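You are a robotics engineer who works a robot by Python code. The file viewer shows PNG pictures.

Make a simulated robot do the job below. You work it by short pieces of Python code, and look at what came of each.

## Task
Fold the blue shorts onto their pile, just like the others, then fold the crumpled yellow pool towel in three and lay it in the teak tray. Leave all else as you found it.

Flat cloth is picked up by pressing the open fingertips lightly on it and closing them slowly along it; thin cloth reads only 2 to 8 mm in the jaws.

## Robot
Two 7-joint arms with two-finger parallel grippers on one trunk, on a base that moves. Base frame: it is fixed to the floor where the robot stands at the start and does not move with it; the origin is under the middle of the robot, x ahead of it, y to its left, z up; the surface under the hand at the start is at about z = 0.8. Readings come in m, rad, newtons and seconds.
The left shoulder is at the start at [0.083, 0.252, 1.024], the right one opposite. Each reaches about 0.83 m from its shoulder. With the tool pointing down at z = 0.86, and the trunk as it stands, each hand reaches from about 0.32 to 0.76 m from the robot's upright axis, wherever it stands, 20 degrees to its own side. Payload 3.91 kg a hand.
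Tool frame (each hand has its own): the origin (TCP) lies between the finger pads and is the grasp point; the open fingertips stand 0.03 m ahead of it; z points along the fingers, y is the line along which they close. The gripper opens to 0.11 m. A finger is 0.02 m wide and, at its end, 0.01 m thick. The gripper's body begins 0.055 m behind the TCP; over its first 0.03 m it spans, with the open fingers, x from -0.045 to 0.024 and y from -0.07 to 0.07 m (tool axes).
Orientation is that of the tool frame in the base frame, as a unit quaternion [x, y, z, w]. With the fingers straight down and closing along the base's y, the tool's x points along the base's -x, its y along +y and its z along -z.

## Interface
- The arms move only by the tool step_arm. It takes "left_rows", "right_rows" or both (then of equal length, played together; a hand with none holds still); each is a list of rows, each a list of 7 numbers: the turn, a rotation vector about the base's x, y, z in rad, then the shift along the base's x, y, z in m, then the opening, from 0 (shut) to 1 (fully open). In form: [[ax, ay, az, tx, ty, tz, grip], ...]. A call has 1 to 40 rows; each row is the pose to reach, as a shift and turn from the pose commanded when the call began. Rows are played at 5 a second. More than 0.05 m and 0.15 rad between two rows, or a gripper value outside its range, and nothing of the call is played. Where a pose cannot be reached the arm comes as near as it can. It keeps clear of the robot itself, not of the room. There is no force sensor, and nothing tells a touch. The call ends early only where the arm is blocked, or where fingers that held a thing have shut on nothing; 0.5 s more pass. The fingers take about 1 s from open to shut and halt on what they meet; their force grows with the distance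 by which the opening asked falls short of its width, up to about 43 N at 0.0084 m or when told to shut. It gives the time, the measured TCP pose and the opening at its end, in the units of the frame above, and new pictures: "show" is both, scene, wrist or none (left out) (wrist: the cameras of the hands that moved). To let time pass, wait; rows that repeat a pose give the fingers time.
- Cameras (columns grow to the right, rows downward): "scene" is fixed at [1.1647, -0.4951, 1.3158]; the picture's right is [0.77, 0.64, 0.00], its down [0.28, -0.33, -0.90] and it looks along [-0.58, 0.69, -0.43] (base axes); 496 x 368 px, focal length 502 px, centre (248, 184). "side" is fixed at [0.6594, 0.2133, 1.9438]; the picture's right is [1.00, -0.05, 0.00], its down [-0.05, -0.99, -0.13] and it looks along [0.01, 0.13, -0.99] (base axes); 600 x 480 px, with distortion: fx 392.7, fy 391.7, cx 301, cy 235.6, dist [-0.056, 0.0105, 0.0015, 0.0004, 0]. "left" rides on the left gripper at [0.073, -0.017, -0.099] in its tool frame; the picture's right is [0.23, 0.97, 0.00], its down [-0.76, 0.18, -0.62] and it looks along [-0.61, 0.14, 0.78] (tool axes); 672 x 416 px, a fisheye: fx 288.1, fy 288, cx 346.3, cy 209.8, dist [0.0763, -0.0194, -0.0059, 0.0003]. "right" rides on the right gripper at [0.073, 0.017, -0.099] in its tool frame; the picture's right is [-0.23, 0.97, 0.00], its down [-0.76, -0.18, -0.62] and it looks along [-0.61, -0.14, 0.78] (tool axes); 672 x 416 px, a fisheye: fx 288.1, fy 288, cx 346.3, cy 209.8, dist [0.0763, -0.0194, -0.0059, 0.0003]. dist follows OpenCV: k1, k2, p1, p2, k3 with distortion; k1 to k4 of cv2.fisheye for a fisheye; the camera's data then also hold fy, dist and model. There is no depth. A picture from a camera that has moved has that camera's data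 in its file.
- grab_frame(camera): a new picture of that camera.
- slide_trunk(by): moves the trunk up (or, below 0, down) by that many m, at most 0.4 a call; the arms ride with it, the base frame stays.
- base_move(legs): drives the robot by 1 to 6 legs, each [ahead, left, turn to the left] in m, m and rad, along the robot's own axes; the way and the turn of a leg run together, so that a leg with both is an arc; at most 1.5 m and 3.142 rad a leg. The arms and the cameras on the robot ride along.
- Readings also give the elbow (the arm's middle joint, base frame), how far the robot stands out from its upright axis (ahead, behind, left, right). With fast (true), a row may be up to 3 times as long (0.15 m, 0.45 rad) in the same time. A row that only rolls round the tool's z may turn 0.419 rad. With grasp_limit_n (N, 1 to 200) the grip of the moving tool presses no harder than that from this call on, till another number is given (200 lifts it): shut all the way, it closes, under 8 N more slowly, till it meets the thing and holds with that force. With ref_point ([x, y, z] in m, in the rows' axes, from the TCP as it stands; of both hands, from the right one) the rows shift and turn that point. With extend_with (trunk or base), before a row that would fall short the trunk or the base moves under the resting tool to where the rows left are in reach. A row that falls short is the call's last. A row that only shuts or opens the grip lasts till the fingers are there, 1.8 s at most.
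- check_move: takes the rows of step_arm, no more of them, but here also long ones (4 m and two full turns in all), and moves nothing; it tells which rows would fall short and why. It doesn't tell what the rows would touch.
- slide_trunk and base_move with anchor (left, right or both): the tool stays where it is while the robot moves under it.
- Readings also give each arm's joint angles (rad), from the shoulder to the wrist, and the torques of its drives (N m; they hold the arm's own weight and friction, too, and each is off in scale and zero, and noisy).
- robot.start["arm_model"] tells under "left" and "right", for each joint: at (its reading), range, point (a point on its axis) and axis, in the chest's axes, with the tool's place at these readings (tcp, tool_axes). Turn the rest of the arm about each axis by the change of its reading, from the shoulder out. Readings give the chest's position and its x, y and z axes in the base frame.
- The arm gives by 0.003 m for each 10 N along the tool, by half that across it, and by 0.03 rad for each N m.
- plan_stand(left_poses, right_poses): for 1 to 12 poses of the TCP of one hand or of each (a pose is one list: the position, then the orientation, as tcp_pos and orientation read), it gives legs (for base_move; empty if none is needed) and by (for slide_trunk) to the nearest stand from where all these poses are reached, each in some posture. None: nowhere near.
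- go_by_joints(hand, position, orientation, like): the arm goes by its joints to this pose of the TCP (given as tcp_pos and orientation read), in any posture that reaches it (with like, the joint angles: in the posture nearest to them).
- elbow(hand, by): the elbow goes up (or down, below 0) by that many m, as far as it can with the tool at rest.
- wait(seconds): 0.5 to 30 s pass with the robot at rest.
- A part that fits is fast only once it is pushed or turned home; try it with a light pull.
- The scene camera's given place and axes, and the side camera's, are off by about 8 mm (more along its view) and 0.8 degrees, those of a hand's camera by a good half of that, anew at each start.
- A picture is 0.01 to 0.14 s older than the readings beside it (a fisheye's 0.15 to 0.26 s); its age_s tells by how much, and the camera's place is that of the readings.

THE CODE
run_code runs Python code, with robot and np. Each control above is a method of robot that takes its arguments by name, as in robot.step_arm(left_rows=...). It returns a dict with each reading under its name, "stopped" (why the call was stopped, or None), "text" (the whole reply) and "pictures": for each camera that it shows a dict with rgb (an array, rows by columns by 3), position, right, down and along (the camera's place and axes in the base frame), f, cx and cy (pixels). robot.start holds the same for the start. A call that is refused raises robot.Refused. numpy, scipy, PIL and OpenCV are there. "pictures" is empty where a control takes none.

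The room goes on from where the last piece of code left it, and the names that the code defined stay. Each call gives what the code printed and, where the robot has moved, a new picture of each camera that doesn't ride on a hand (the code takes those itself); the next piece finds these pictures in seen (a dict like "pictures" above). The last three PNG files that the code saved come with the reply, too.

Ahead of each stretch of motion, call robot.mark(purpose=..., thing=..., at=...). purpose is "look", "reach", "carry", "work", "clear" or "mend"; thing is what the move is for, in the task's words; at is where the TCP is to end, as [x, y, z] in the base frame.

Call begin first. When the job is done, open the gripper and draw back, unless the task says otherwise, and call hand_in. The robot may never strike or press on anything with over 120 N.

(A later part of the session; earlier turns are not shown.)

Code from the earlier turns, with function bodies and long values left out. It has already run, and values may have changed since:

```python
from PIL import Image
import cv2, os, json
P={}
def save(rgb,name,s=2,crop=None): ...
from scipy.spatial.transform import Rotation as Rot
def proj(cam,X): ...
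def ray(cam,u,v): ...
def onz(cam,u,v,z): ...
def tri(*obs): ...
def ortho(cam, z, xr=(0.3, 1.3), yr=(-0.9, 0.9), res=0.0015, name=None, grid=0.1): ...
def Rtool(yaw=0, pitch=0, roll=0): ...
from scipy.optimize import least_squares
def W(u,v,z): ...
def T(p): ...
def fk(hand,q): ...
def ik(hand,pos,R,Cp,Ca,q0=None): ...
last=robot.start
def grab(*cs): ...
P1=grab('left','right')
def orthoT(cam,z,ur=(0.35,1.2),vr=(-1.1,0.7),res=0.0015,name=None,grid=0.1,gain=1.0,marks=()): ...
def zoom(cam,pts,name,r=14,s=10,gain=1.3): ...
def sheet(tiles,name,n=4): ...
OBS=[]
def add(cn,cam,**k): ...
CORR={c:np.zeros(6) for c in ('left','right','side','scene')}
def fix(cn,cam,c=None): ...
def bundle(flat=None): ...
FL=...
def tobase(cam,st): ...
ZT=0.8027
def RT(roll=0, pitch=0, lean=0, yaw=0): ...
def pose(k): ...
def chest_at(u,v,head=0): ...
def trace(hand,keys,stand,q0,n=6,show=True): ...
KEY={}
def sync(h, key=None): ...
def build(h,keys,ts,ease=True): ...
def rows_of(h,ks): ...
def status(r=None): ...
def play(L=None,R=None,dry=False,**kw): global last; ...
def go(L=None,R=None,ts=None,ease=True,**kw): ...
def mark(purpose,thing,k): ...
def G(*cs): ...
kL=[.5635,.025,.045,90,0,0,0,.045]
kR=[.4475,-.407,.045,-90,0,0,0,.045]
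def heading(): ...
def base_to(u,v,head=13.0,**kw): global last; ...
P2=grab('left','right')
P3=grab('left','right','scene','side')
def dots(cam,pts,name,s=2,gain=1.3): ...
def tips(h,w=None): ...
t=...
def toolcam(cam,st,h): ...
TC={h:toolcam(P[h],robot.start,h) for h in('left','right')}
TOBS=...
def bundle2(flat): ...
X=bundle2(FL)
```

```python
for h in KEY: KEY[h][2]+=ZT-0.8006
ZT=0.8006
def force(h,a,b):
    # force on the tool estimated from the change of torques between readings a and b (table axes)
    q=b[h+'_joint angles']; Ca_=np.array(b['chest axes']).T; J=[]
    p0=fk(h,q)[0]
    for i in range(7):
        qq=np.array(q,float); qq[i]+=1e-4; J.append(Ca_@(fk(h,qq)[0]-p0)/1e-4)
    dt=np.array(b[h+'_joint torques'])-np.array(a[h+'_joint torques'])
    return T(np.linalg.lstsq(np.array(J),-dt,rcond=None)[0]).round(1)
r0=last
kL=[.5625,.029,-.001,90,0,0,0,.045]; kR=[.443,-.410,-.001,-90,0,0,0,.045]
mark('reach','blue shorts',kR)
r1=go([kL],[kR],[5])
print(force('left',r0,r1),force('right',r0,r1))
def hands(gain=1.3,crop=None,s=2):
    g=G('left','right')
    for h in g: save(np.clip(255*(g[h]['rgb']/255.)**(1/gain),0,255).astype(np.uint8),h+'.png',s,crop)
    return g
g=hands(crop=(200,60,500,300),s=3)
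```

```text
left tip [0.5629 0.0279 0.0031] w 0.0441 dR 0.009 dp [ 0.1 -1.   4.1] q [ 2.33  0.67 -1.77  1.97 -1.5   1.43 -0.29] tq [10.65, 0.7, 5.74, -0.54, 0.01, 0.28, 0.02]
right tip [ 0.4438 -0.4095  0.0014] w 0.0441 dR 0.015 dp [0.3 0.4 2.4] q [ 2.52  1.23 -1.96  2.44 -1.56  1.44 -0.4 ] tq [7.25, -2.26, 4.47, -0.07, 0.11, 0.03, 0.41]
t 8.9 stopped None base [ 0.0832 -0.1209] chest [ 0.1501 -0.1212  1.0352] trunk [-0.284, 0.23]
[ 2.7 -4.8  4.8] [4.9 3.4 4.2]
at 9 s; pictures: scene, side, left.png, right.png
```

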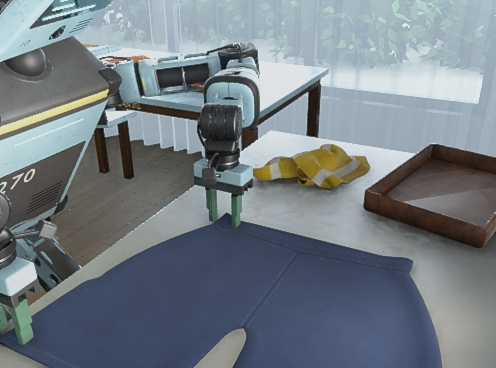

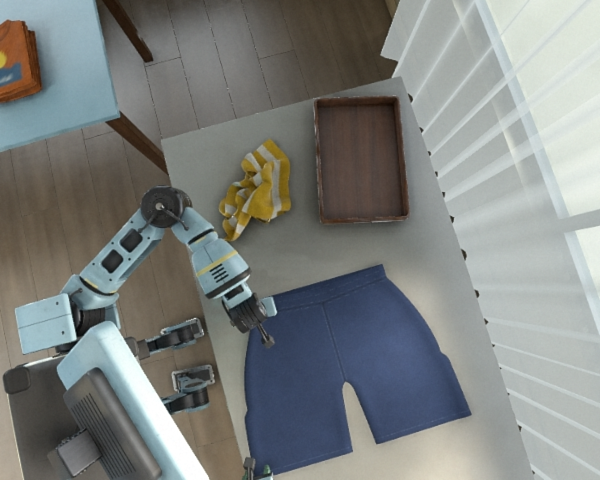

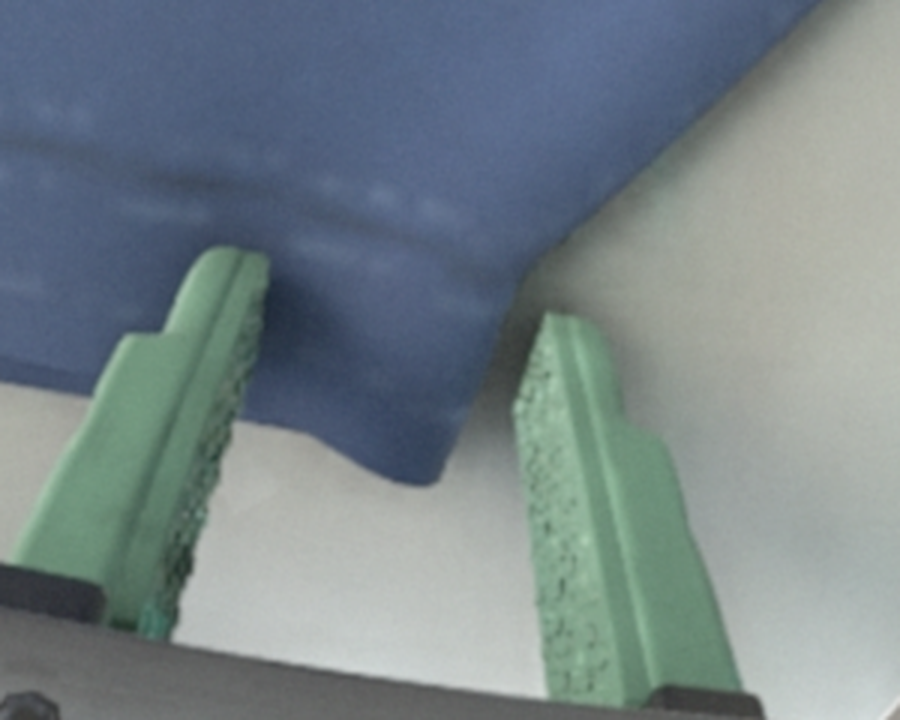

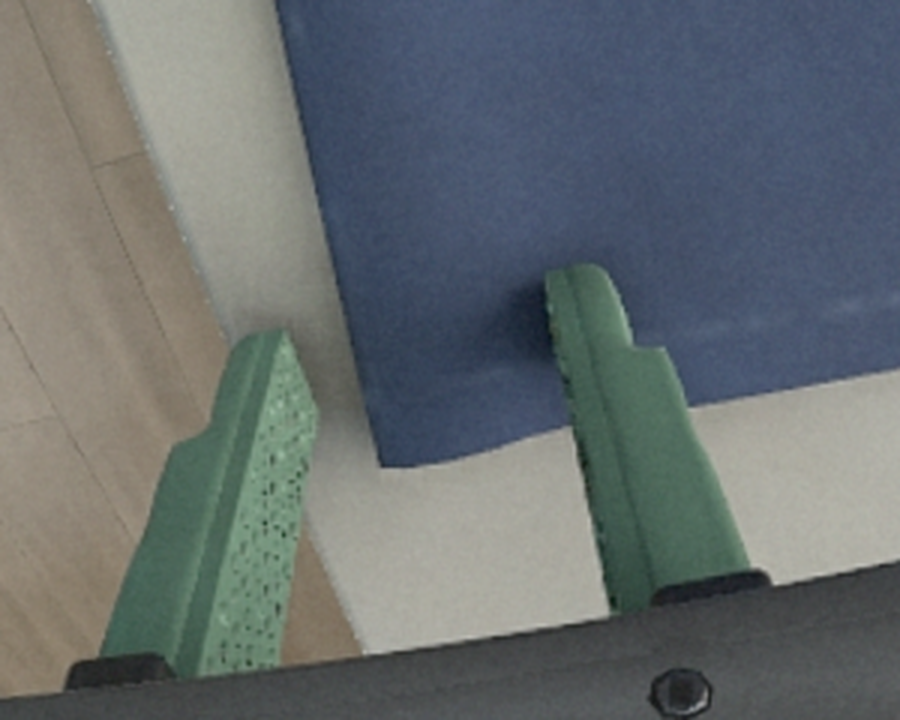

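```python
def closing(k,du=0,dv=0,n=5,wend=0.014,hold=2):
    k=np.array(k,float); out=[]; w0=k[7]
    for i in range(1,n+1):
        w=w0+(wend-w0)*i/n; a=k.copy(); a[7]=w; a[0]+=du*(w0-w)/2; a[1]+=dv*(w0-w)/2; out.append(a)
    a=k.copy(); a[7]=0; a[0]+=du*(w0-0.006)/2; a[1]+=dv*(w0-0.006)/2
    return np.array(out+[a]*hold)
kL[2]=0.0
r=play(closing(kL,du=1),closing(kR,du=1))
g=hands(crop=(200,60,500,300),s=3)
```

```text
left tip [0.5808 0.0278 0.0034] w 0.0042 dR 0.005 dp [-1.3 -1.1  3.4] q [ 2.34  0.65 -1.78  1.89 -1.48  1.43 -0.34] tq [10.72, 0.89, 6.17, -1.96, -0.83, 0.0, -0.1]
right tip [ 0.4612 -0.409   0.002 ] w 0.0045 dR 0.007 dp [-1.5  1.   3. ] q [ 2.55  1.18 -1.99  2.37 -1.53  1.42 -0.43] tq [7.62, -3.19, 4.82, -1.51, -0.64, -0.26, 0.41]
t 10.6 stopped None base [ 0.0832 -0.1209] chest [ 0.1499 -0.1211  1.0345] trunk [-0.284, 0.23]
at 11 s; pictures: scene, side, left.png, right.png
```

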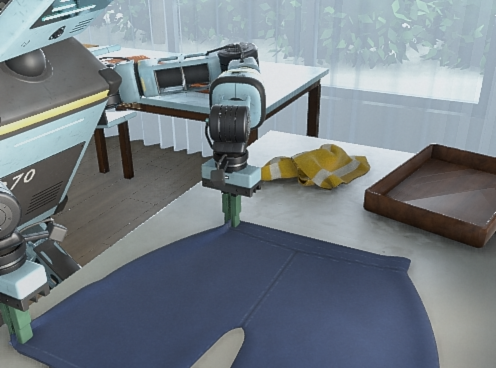

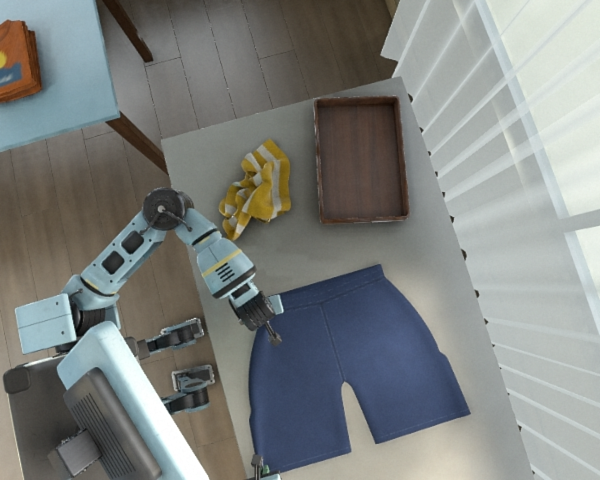

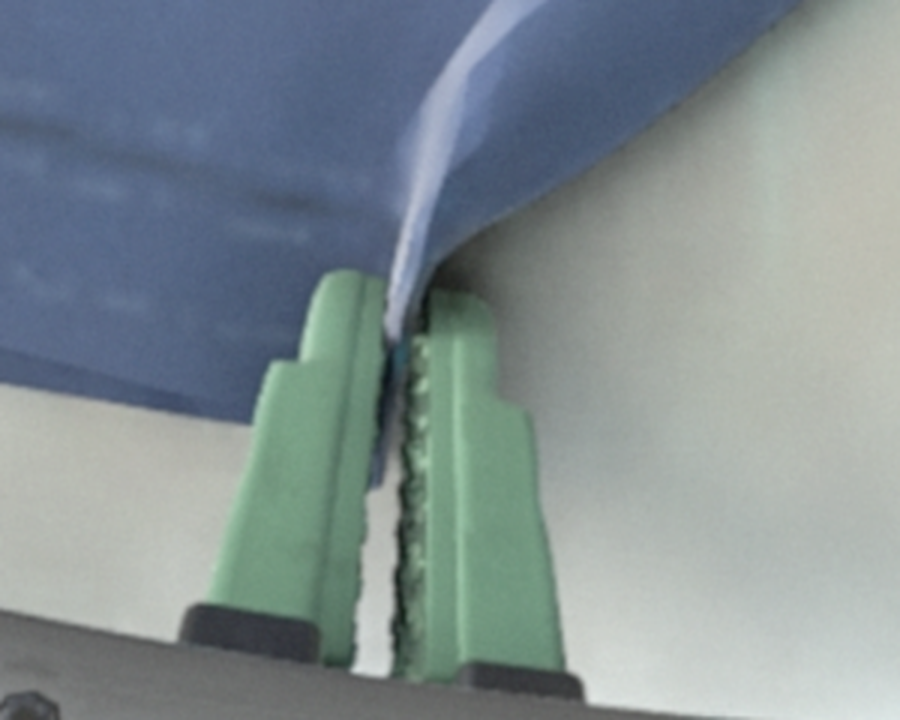

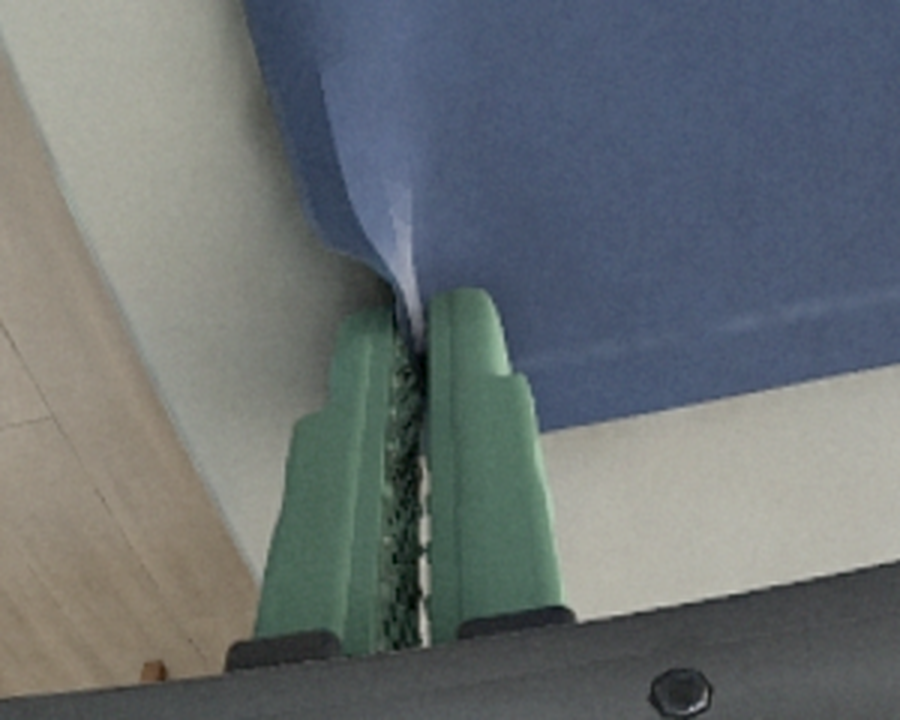

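```python
U0=0.746
L=[[.604,.027,.064,90,0,0,0,0],[.651,.026,.115,90,0,0,0,0]]
R=[[.524,-.407,.146,-90,0,0,0,0],[.651,-.405,.228,-90,3,0,0,0]]
mark('work','blue shorts',R[-1])
r=go(L,R,[6,12])
g=hands(s=1.5)
```

```text
left tip [0.651  0.0258 0.1146] w 0.0042 dR 0.003 dp [-0.1 -0.2 -0.4] q [ 2.47  0.52 -1.68  1.53 -1.32  1.62 -0.57] tq [15.2, 0.52, 9.14, -1.63, -0.07, 0.17, -0.05]
right tip [ 0.652  -0.4048  0.2281] w 0.0027 dR 0.006 dp [0.9 0.2 0.1] q [ 2.71  0.72 -1.72  1.41 -1.24  1.79 -0.87] tq [16.57, -2.83, 7.25, -2.48, -0.4, -0.13, 0.38]
t 13.5 stopped None base [ 0.0833 -0.1208] chest [ 0.151  -0.1211  1.0348] trunk [-0.284, 0.23]
at 14 s; pictures: scene, side, left.png, right.png
```

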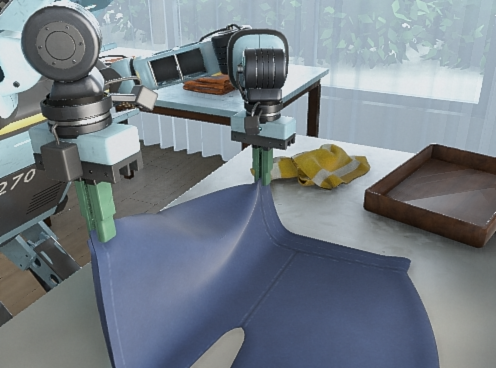

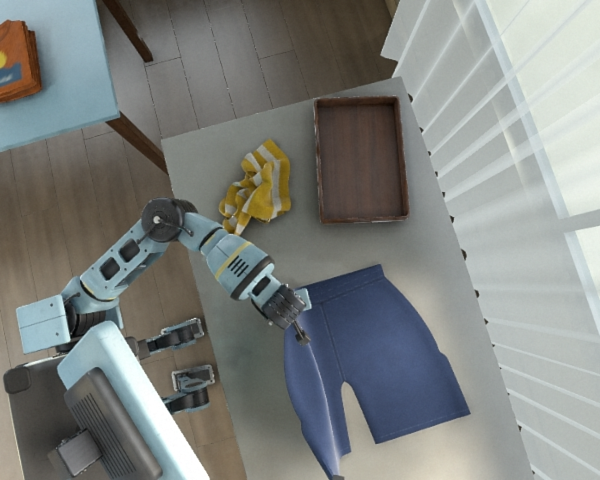

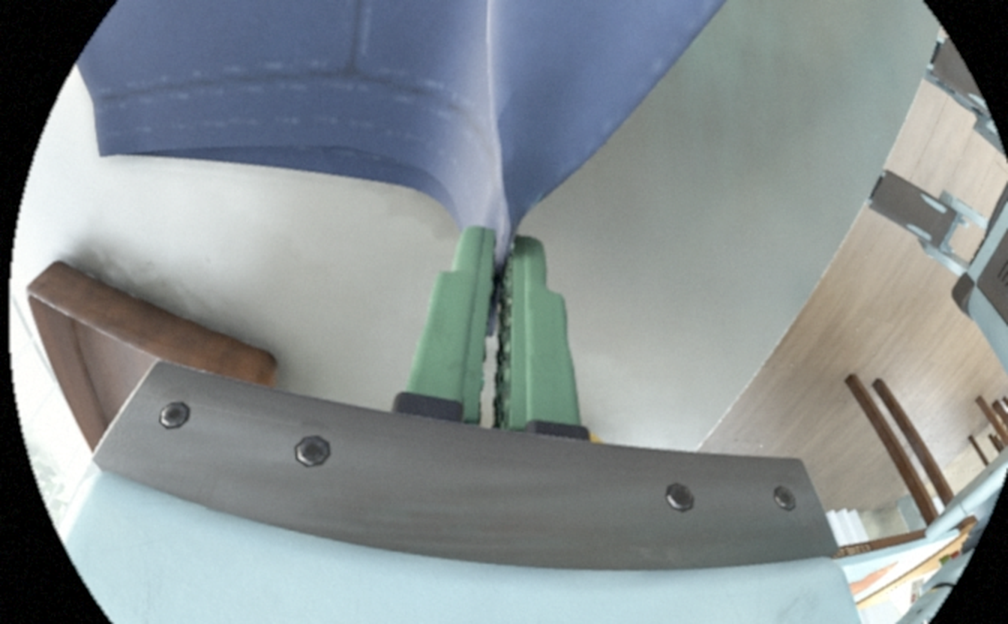

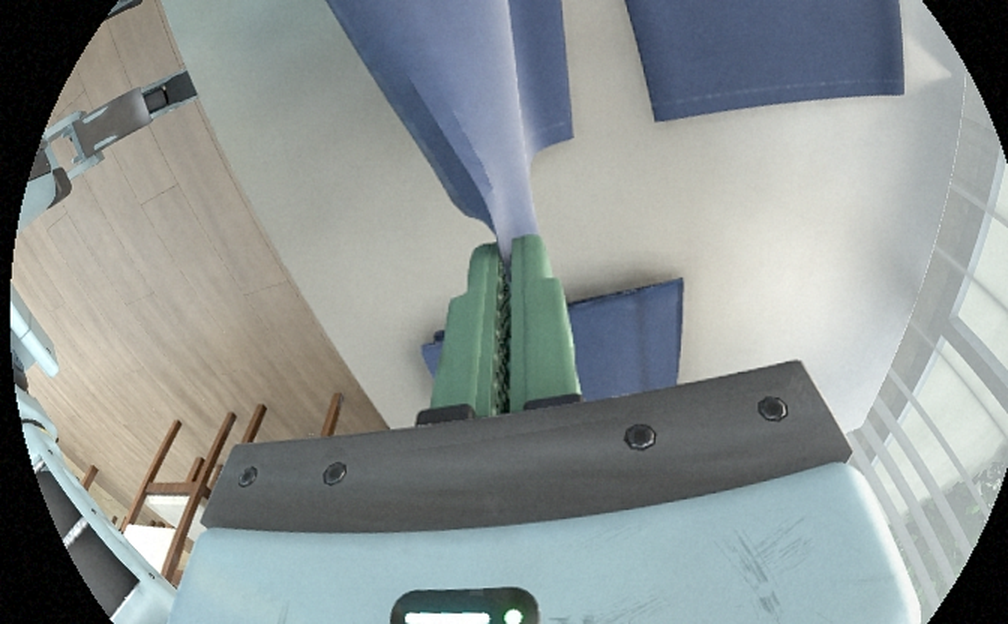

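```python
g=G('scene','side','right','left')
def br(im,gain=1.4): return np.clip(255*(im/255.)**(1/gain),0,255).astype(np.uint8)
save(br(g['scene']['rgb']),'c1.png',4,(60,150,340,368))
save(br(g['right']['rgb']),'c2.png',4,(200,0,450,220))
save(br(g['side']['rgb']),'c3.png',4,(240,250,490,480))
```

```text
at 14 s; pictures: c1.png, c2.png, c3.png
```

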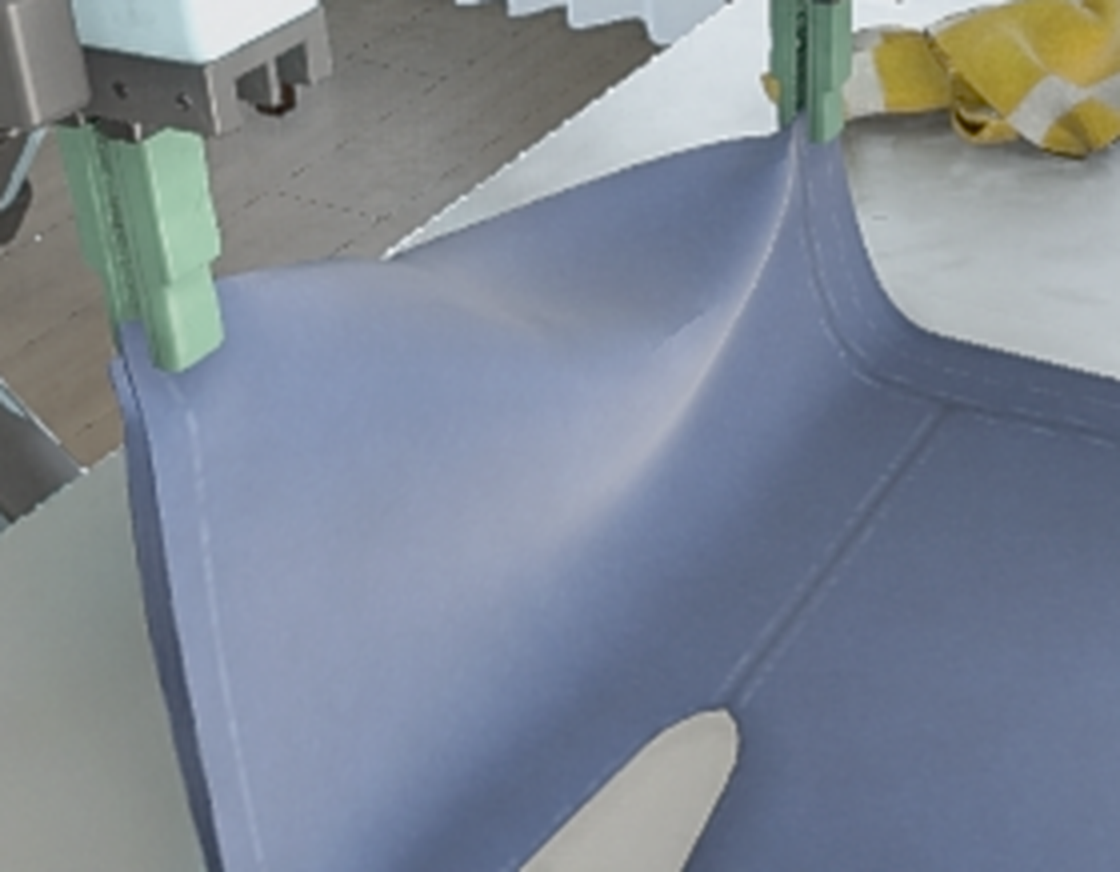

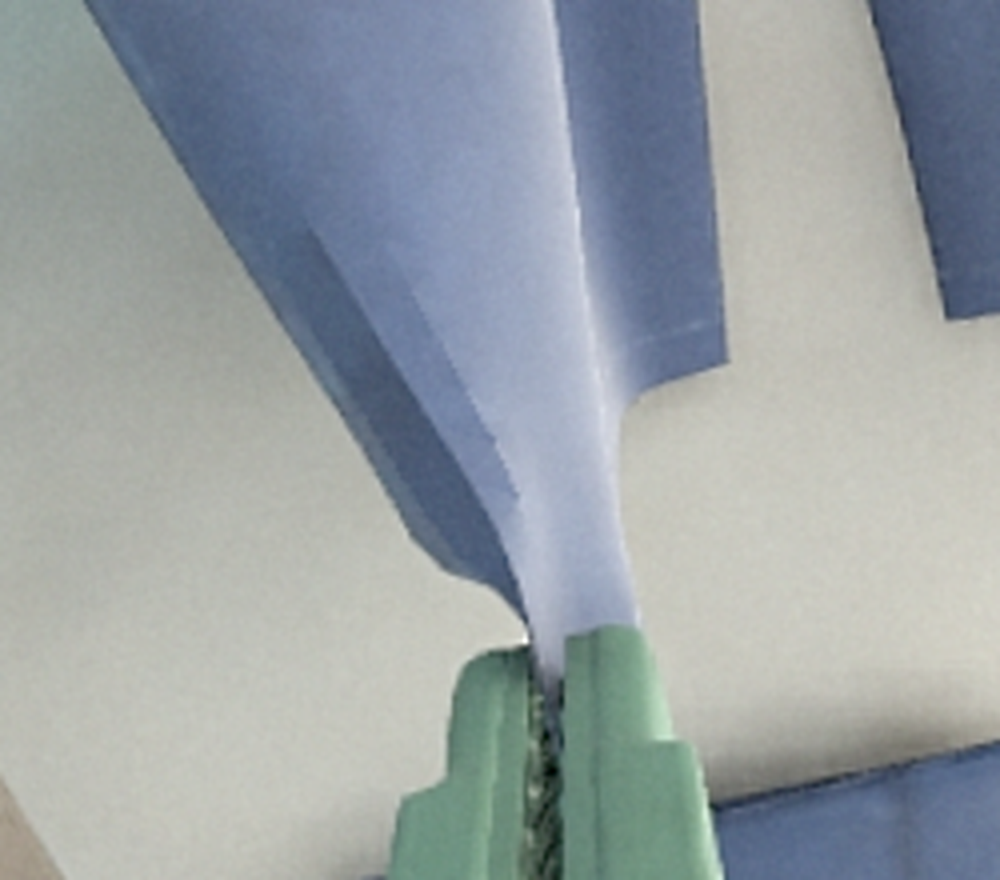

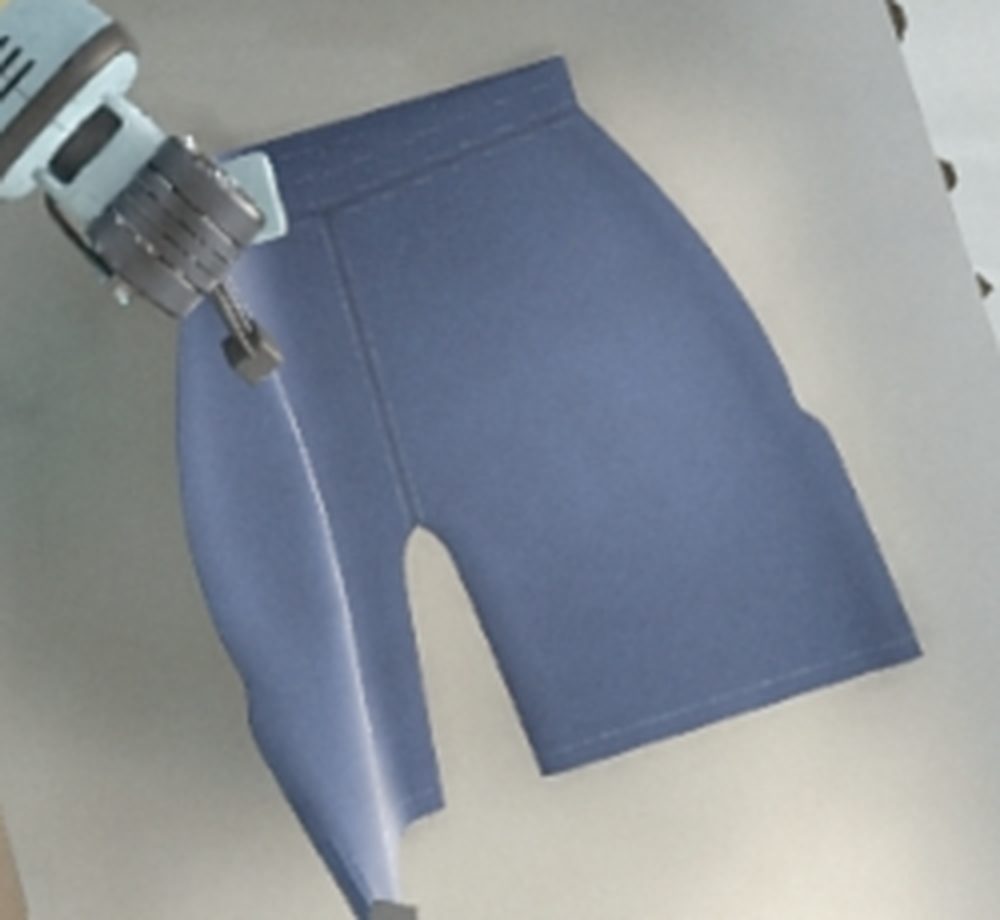

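```python
mark('work','blue shorts',[.841,-.405,.228,-90,3,0,0,0])
r=base_to(0.273,-0.121); status()
g=G('scene','side','right','left')
save(br(g['left']['rgb']),'left.png',1.5); save(br(g['right']['rgb']),'right.png',1.5)
orthoT(g['side'],ZT+0.004,ur=(0.38,1.12),vr=(-0.5,0.15),res=0.0008,name='o1.png',grid=0.05,gain=1.3)
```

```text
leg [0.18973964386004635, 0.0015478460831757426, 0.0]
left tip [0.8401 0.0259 0.1142] w 0.0042 dR 0.000 dp [0. 0. 0.] q [ 2.47  0.52 -1.68  1.52 -1.31  1.63 -0.57] tq [14.91, -0.49, 8.86, -2.96, 0.12, 0.19, -0.1]
right tip [ 0.84   -0.4056  0.2273] w 0.0027 dR 0.000 dp [0. 0. 0.] q [ 2.71  0.72 -1.72  1.42 -1.24  1.79 -0.87] tq [16.4, -3.11, 7.81, -2.65, -0.24, -0.1, 0.31]
t 16.2 stopped None base [ 0.2725 -0.1224] chest [ 0.3397 -0.1214  1.035 ] trunk [-0.284, 0.23]
at 16 s; pictures: scene, side, left.png, right.png, o1.png
```

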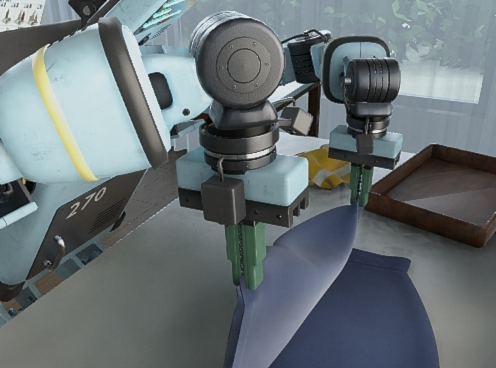

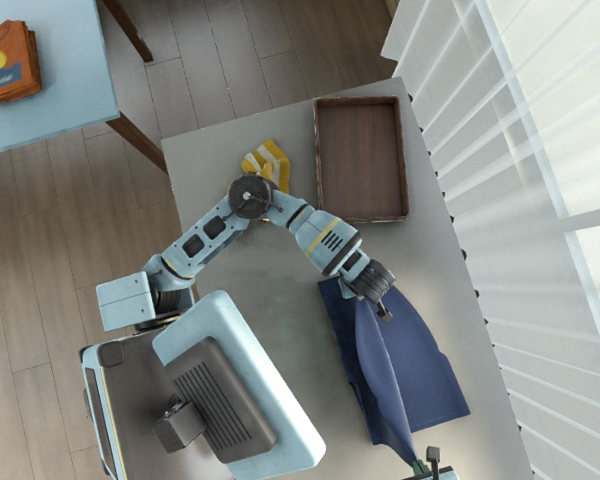

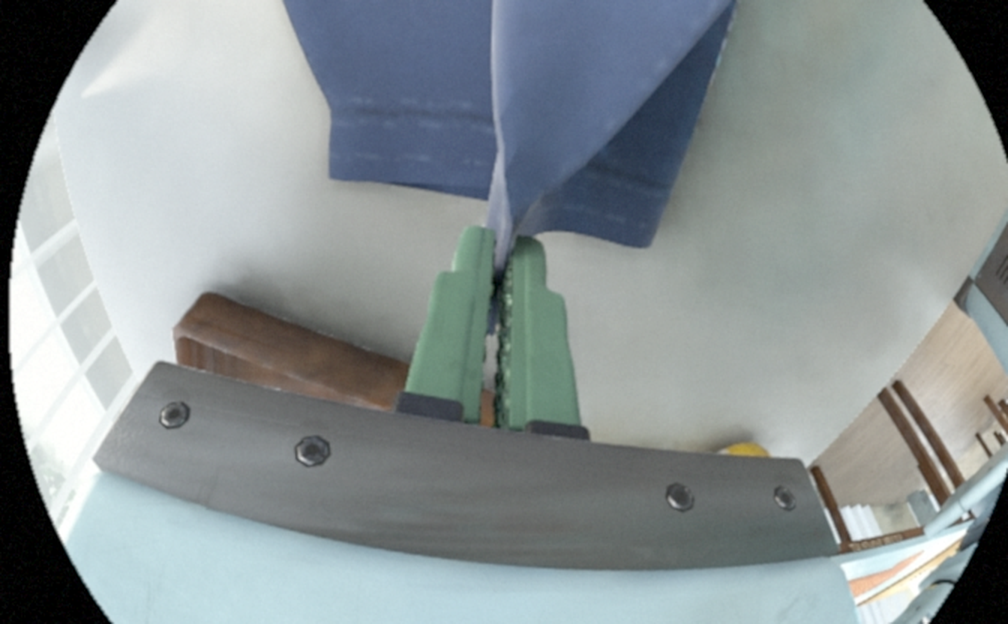

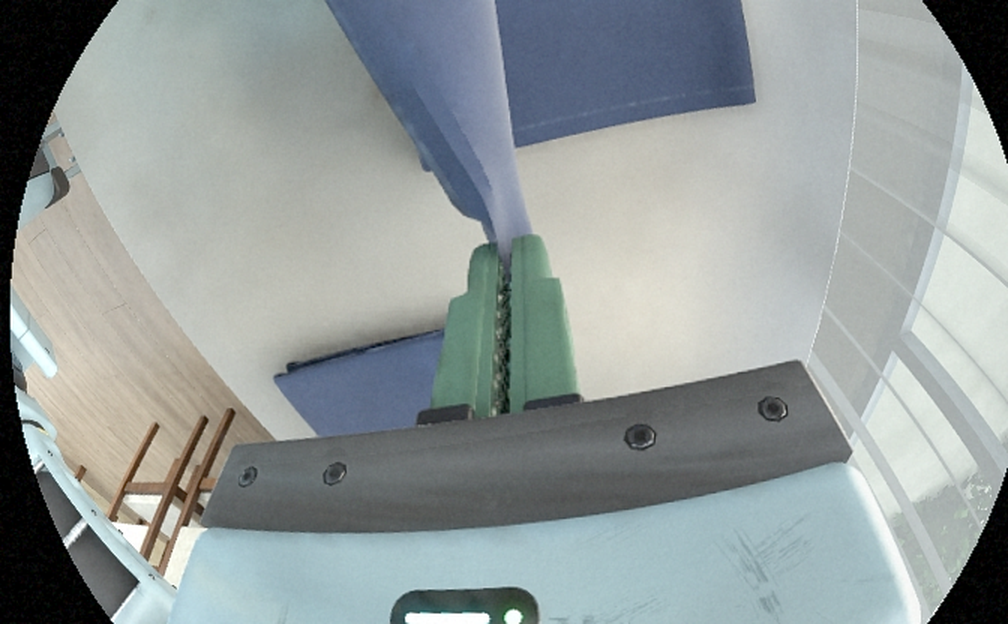

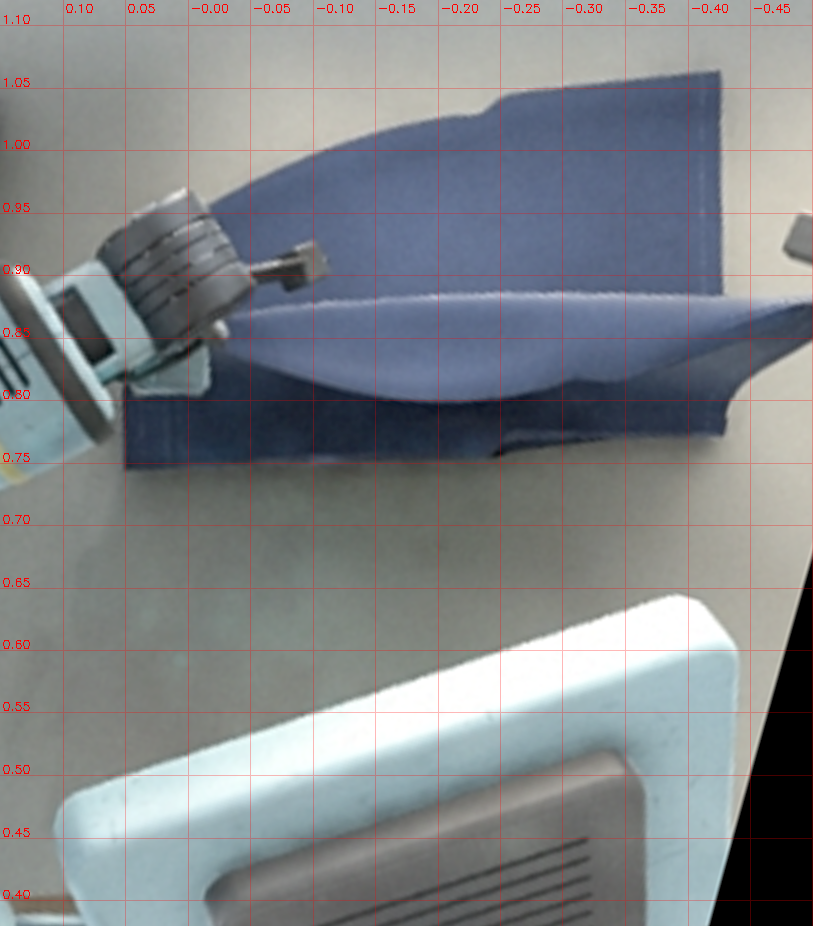

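```python
L=[[.883,.029,.072,90,-12,0,0,0],[.904,.030,.020,90,-22,0,0,0]]
R=[[.965,-.409,.145,-90,10,0,0,0],[1.023,-.411,.020,-90,13,0,0,0]]
mark('work','blue shorts',R[-1])
c=go(L,R,[6,12],dry=True)
if 'every row' in c['text']:
    r=go(L,R,[6,12])
    g=G('scene','side','right','left')
    save(br(g['left']['rgb']),'left.png',1.5); save(br(g['right']['rgb']),'right.png',1.5)
    orthoT(g['side'],ZT+0.008,ur=(0.6,1.12),vr=(-0.5,0.15),res=0.0008,name='o1.png',grid=0.05,gain=1.3)
```

```text
left rows 12 max step 0.013 m 0.041 rad
right rows 12 max step 0.030 m 0.025 rad
every row is in reach
left tip [0.9042 0.0296 0.0208] w 0.0042 dR 0.003 dp [ 0.1 -0.4  0.9] q [ 2.21  0.08 -1.74  0.49 -1.25  1.88 -1.14] tq [18.11, 0.8, 3.96, -1.36, 0.1, 0.28, 0.01]
right tip [ 1.0226 -0.4102  0.0199] w 0.0027 dR 0.004 dp [-0.5  0.8 -0.1] q [ 2.25  0.39 -1.74  0.72 -1.49  1.31 -1.25] tq [21.75, 0.71, 5.51, -1.25, -0.39, -0.45, 0.41]
t 19.4 stopped None base [ 0.273  -0.1224] chest [ 0.3395 -0.1215  1.0351] trunk [-0.284, 0.23]
at 20 s; pictures: scene, side, left.png, right.png, o1.png
```

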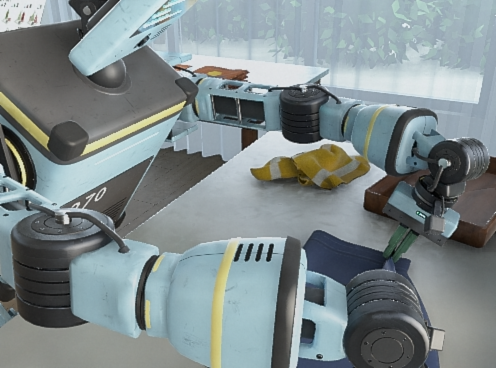

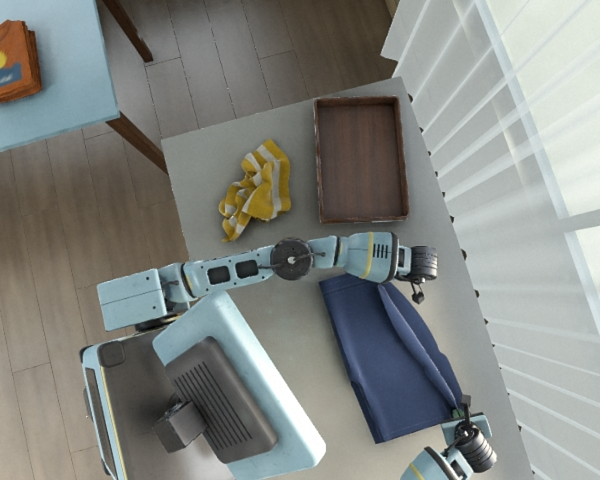

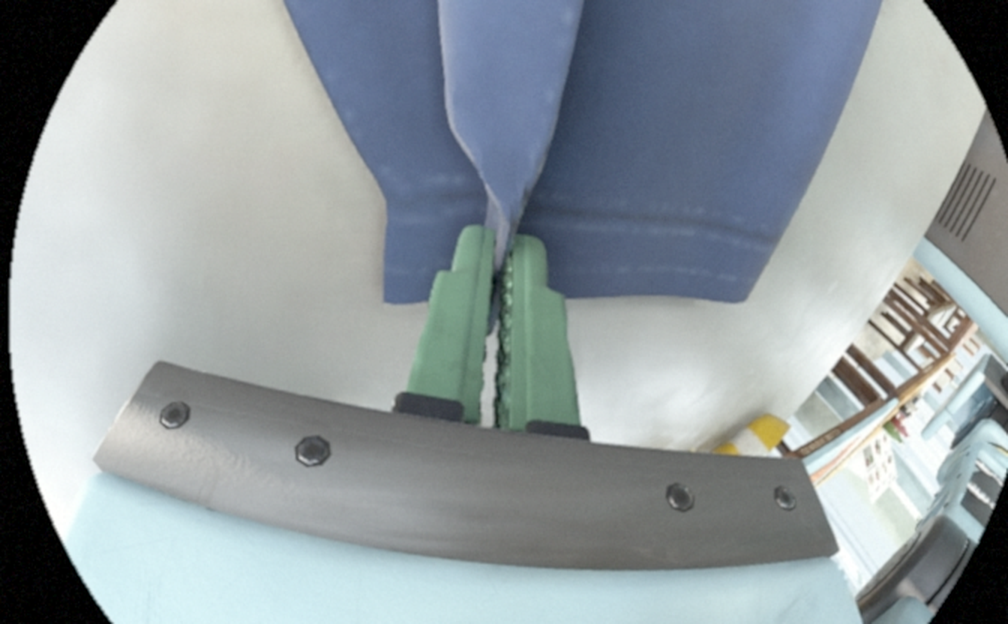

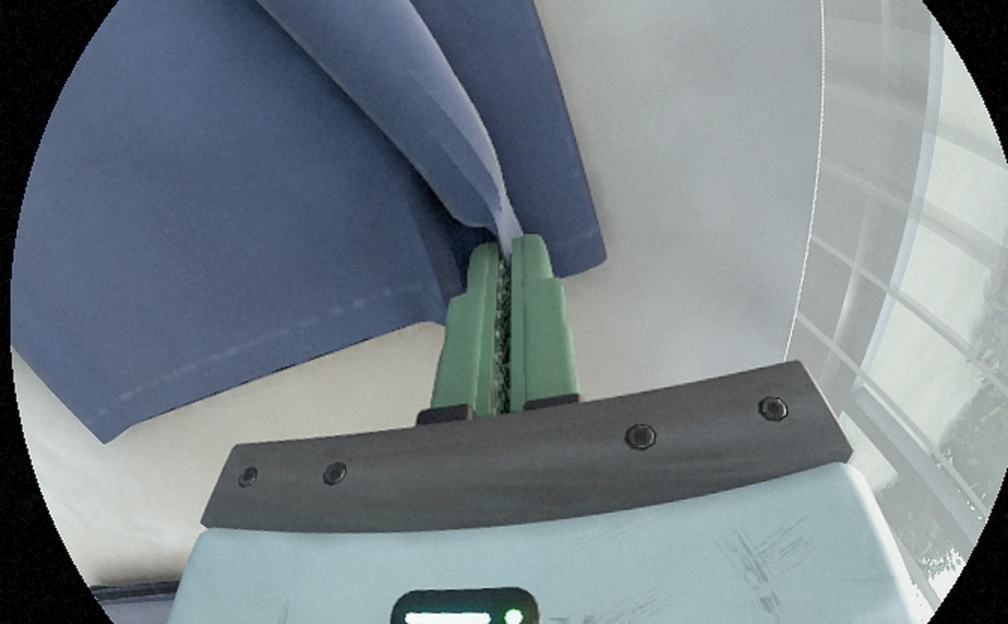

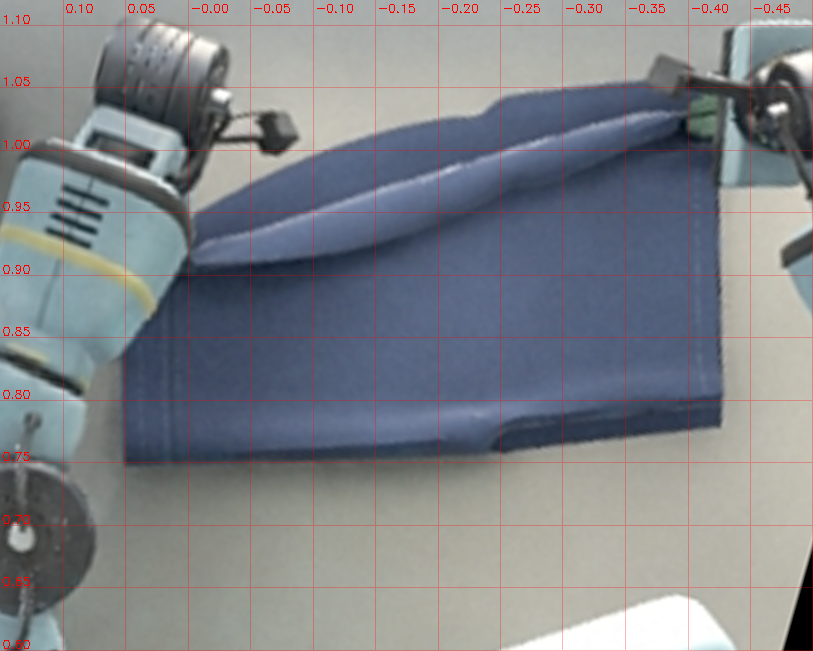

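```python
L=[[.920,.030,.020,90,-16,0,0,.04],[.950,.028,.035,90,-4,0,0,.055],[.93,.01,.10,110,8,0,0,.055]]
R=[[1.040,-.411,.024,-90,19,0,0,.04],[1.068,-.41,.042,-90,28,0,0,.055],[1.02,-.39,.11,-110,22,0,0,.055]]
mark('clear','blue shorts',R[-1])
c=go(L,R,[3,6,11],dry=True)
def look(ur=(0.6,1.15),vr=(-0.5,0.15),h=0.006,res=0.0008):
    g=G('scene','side','right','left')
    save(br(g['left']['rgb']),'left.png',1.5); save(br(g['right']['rgb']),'right.png',1.5)
    orthoT(g['side'],ZT+h,ur=ur,vr=vr,res=res,name='o1.png',grid=0.05,gain=1.3); return g
if 'every row' in c['text']:
    r=go(L,R,[3,6,11]); g=look()
```

```text
left rows 11 max step 0.019 m 0.109 rad
right rows 11 max step 0.022 m 0.103 rad
every row is in reach
left tip [0.9293 0.0098 0.1004] w 0.0561 dR 0.005 dp [-0.8 -0.2  0.4] q [ 2.46  0.36 -1.77  1.21 -1.4   1.48 -0.38] tq [17.24, 0.31, 7.73, -2.39, -0.17, -0.11, 0.0]
right tip [ 1.0196 -0.3906  0.1104] w 0.0552 dR 0.002 dp [-0.5 -0.5  0.4] q [ 2.43  0.49 -1.78  1.   -1.52  1.28 -0.72] tq [20.25, -1.49, 7.33, -2.05, -0.26, -0.46, 0.33]
t 22.4 stopped None base [ 0.273  -0.1224] chest [ 0.3399 -0.1219  1.0331] trunk [-0.284, 0.23]
at 22 s; pictures: scene, side, left.png, right.png, o1.png
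```

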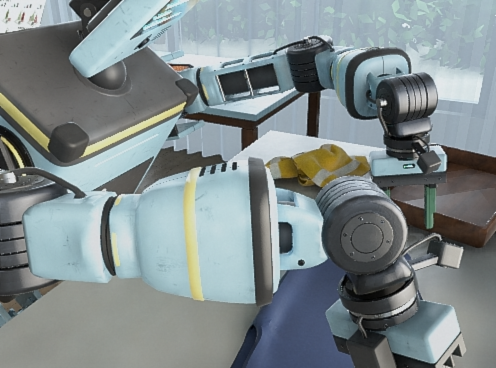

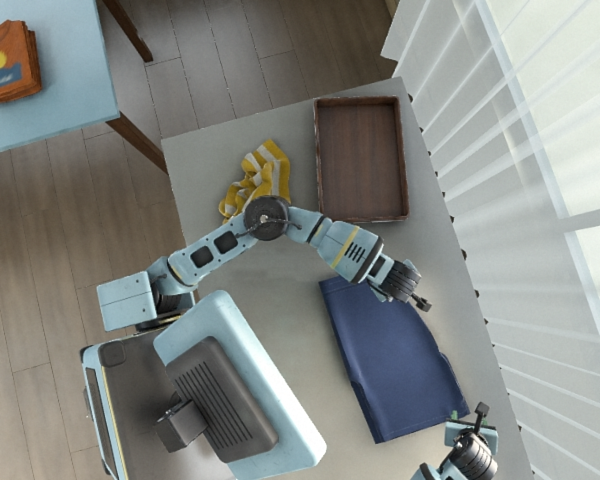

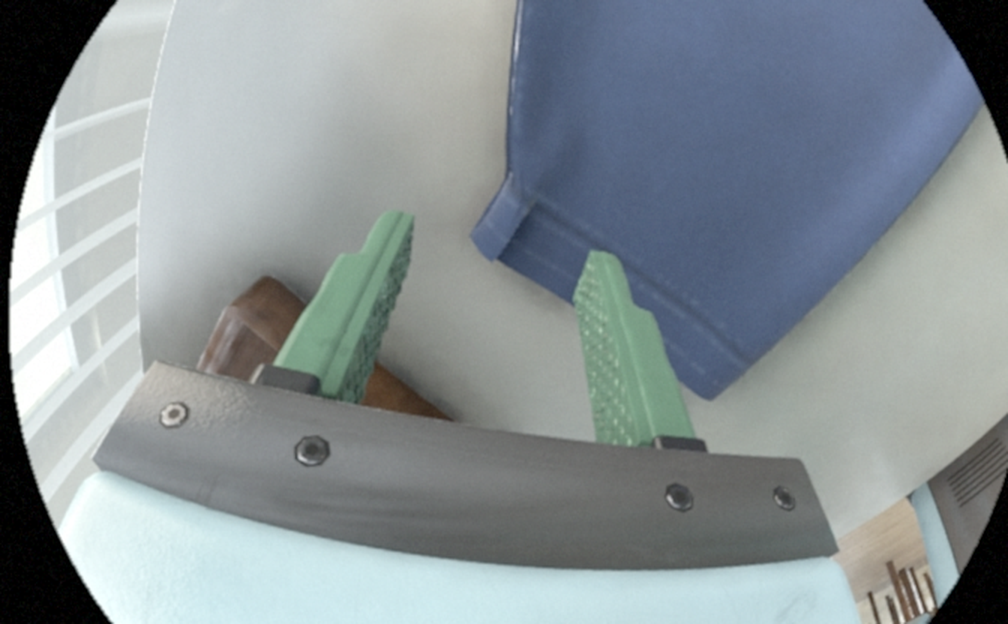

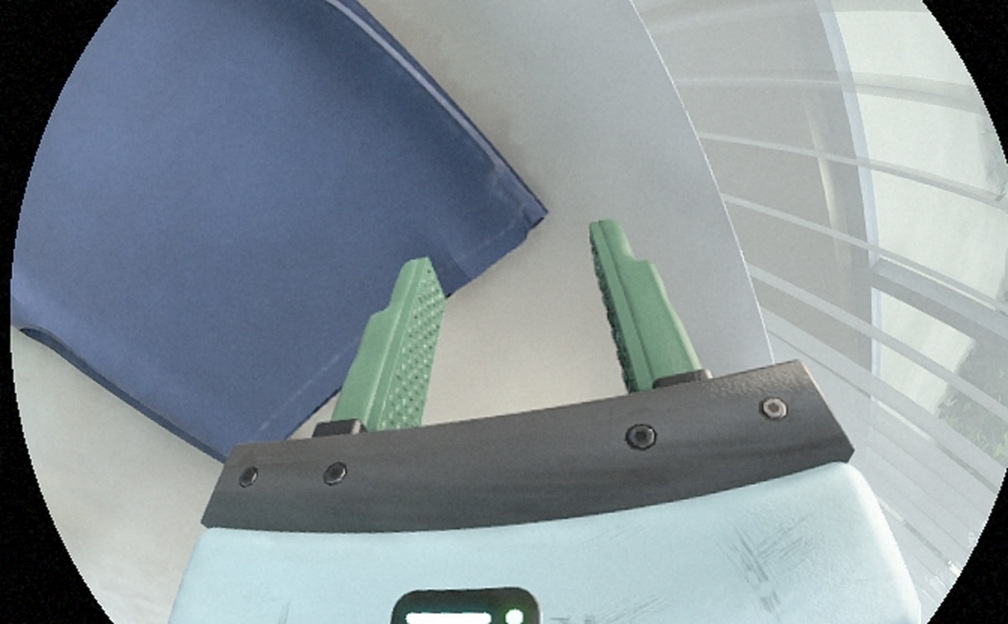

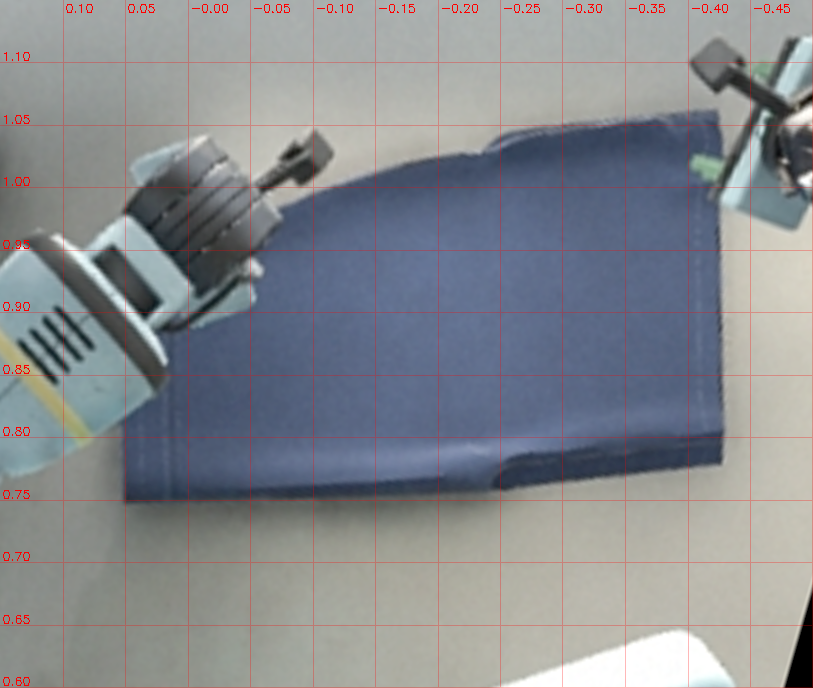

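```python
orthoT(g['left'],ZT+0.006,ur=(0.7,1.0),vr=(-0.1,0.12),res=0.0003,name='o1.png',grid=0.05,gain=1.4)
save(br(g['left']['rgb']),'c1.png',6,(290,80,430,220))
qL=last['left_joint angles']; qR=last['right_joint angles']
SG=(0.273,0.09); SP=(0.11,-0.68)
print('grasp')
qL=trace('left',[[.93,.22,.10,110,8,0,0,0],[.775,.03,.03,180,22,-6,0,0],[.775,.03,0,180,22,-6,0,0],[.78,.05,.25,150,22,0,0,0],[.85,.16,.47,90,45,-12,0,0]],SG,qL)
qR=trace('right',[[1.02,-.18,.11,-110,22,0,0,0],[.915,.03,.03,-180,0,-6,0,0],[.915,.03,0,-180,0,-6,0,0],[.90,-.02,.25,-210,15,0,0,0],[.85,.02,.47,-270,45,12,0,0]],SG,qR)
print('pile')
qL=trace('left',[[.69,-.61,.47,90,45,-12,0,0],[.71,-.61,.45,90,48,-12,0,0],[.53,-.61,.26,90,15,-12,0,0],[.68,-.61,.2,90,10,-12,0,0],[.745,-.61,.035,90,0,-12,0,0]],SP,qL)
qR=trace('right',[[.69,-.75,.47,-270,45,12,0,0],[.71,-.75,.45,-270,48,12,0,0],[.53,-.75,.26,-270,15,12,0,0],[.68,-.75,.2,-270,10,12,0,0],[.745,-.75,.035,-270,0,12,0,0]],SP,qR)
```

```text
grasp
left [  0.93   0.22   0.1  110.     8.     0.     0.  ] q [ 2.45  0.34 -1.77  1.19 -1.39  1.48 -0.4 ] err 0.000 0.000 elbow [0.67 0.43 1.11]
left [  0.775   0.03    0.03  180.     22.     -6.      0.   ] q [ 2.43  0.12 -1.8   1.81 -1.77  1.26  1.72] err 0.000 0.000 elbow [0.68 0.35 1.1 ]
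left [  0.775   0.03    0.    180.     22.     -6.      0.   ] q [ 2.38  0.11 -1.84  1.8  -1.83  1.23  1.75] err 0.000 0.000 elbow [0.68 0.35 1.09]
left [  0.78   0.05   0.25 150.    22.     0.     0.  ] q [ 2.74  0.11 -1.54  1.52 -1.39  1.63  0.9 ] err 0.000 0.000 elbow [0.64 0.35 1.2 ]
left [  0.85   0.16   0.47  90.    45.   -12.     0.  ] q [ 2.91  0.37 -1.37  1.32 -1.54  1.57 -0.62] err 0.000 0.000 elbow [0.59 0.43 1.24]
right [   1.02   -0.18    0.11 -110.     22.      0.      0.  ] q [ 2.43  0.51 -1.79  1.02 -1.52  1.27 -0.71] err 0.000 0.000 elbow [ 0.65 -0.3   1.09]
right [   0.915    0.03     0.03  -180.       0.      -6.       0.   ] q [ 2.35  0.06 -1.85  0.93 -1.34  1.54  0.83] err 0.000 0.000 elbow [ 0.69 -0.15  1.07]
right [   0.915    0.03     0.    -180.       0.      -6.       0.   ] q [ 2.3   0.06 -1.87  0.93 -1.36  1.49  0.84] err 0.000 0.000 elbow [ 0.69 -0.15  1.06]
right [   0.9    -0.02    0.25 -210.     15.      0.      0.  ] q [ 2.73  0.32 -1.74  1.21 -1.28  1.59  1.4 ] err 0.000 0.000 elbow [ 0.64 -0.24  1.19]
right [   0.85    0.02    0.47 -270.     45.     12.      0.  ] q [ 2.94  0.37 -1.41  1.32 -1.5   1.54  2.52] err 0.000 0.000 elbow [ 0.58 -0.25  1.25]
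pile
left [  0.69  -0.61   0.47  90.    45.   -12.     0.  ] q [ 2.91  0.36 -1.37  1.31 -1.54  1.57 -0.62] err 0.000 0.000 elbow [ 0.43 -0.34  1.24]
left [  0.71  -0.61   0.45  90.    48.   -12.     0.  ] q [ 2.86  0.39 -1.39  1.38 -1.61  1.49 -0.6 ] err 0.000 0.000 elbow [ 0.44 -0.33  1.23]
left [  0.53  -0.61   0.26  90.    15.   -12.     0.  ] q [ 2.72  0.58 -1.38  2.   -1.18  1.57 -0.09] err 0.000 0.000 elbow [ 0.44 -0.27  1.18]
left [  0.68  -0.61   0.2   90.    10.   -12.     0.  ] q [ 2.53  0.45 -1.51  1.52 -1.32  1.53 -0.48] err 0.000 0.000 elbow [ 0.49 -0.31  1.13]
left [  0.745  -0.61    0.035  90.      0.    -12.      0.   ] q [ 2.24  0.31 -1.61  1.16 -1.36  1.42 -0.74] err 0.000 0.000 elbow [ 0.52 -0.35  1.05]
right [   0.69   -0.75    0.47 -270.     45.     12.      0.  ] q [ 2.93  0.37 -1.41  1.31 -1.51  1.54  2.52] err 0.000 0.000 elbow [ 0.42 -1.02  1.25]
right [   0.71   -0.75    0.45 -270.     48.     12.      0.  ] q [ 2.89  0.4  -1.44  1.38 -1.58  1.46  2.54] err 0.000 0.000 elbow [ 0.43 -1.03  1.24]
right [   0.53   -0.75    0.26 -270.     15.     12.      0.  ] q [ 2.94  0.59 -1.63  2.   -1.06  1.4   2.97] err 0.000 0.000 elbow [ 0.41 -1.09  1.23]
right [   0.68   -0.75    0.2  -270.     10.     12.      0.  ] q [ 2.69  0.44 -1.74  1.52 -1.16  1.39  2.61] err 0.000 0.000 elbow [ 0.47 -1.05  1.17]
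right [   0.745   -0.75     0.035 -270.       0.      12.       0.   ] q [ 2.36  0.3  -1.83  1.16 -1.18  1.31  2.37] err 0.000 0.000 elbow [ 0.52 -1.    1.08]
at 22 s; pictures: o1.png, c1.png
```

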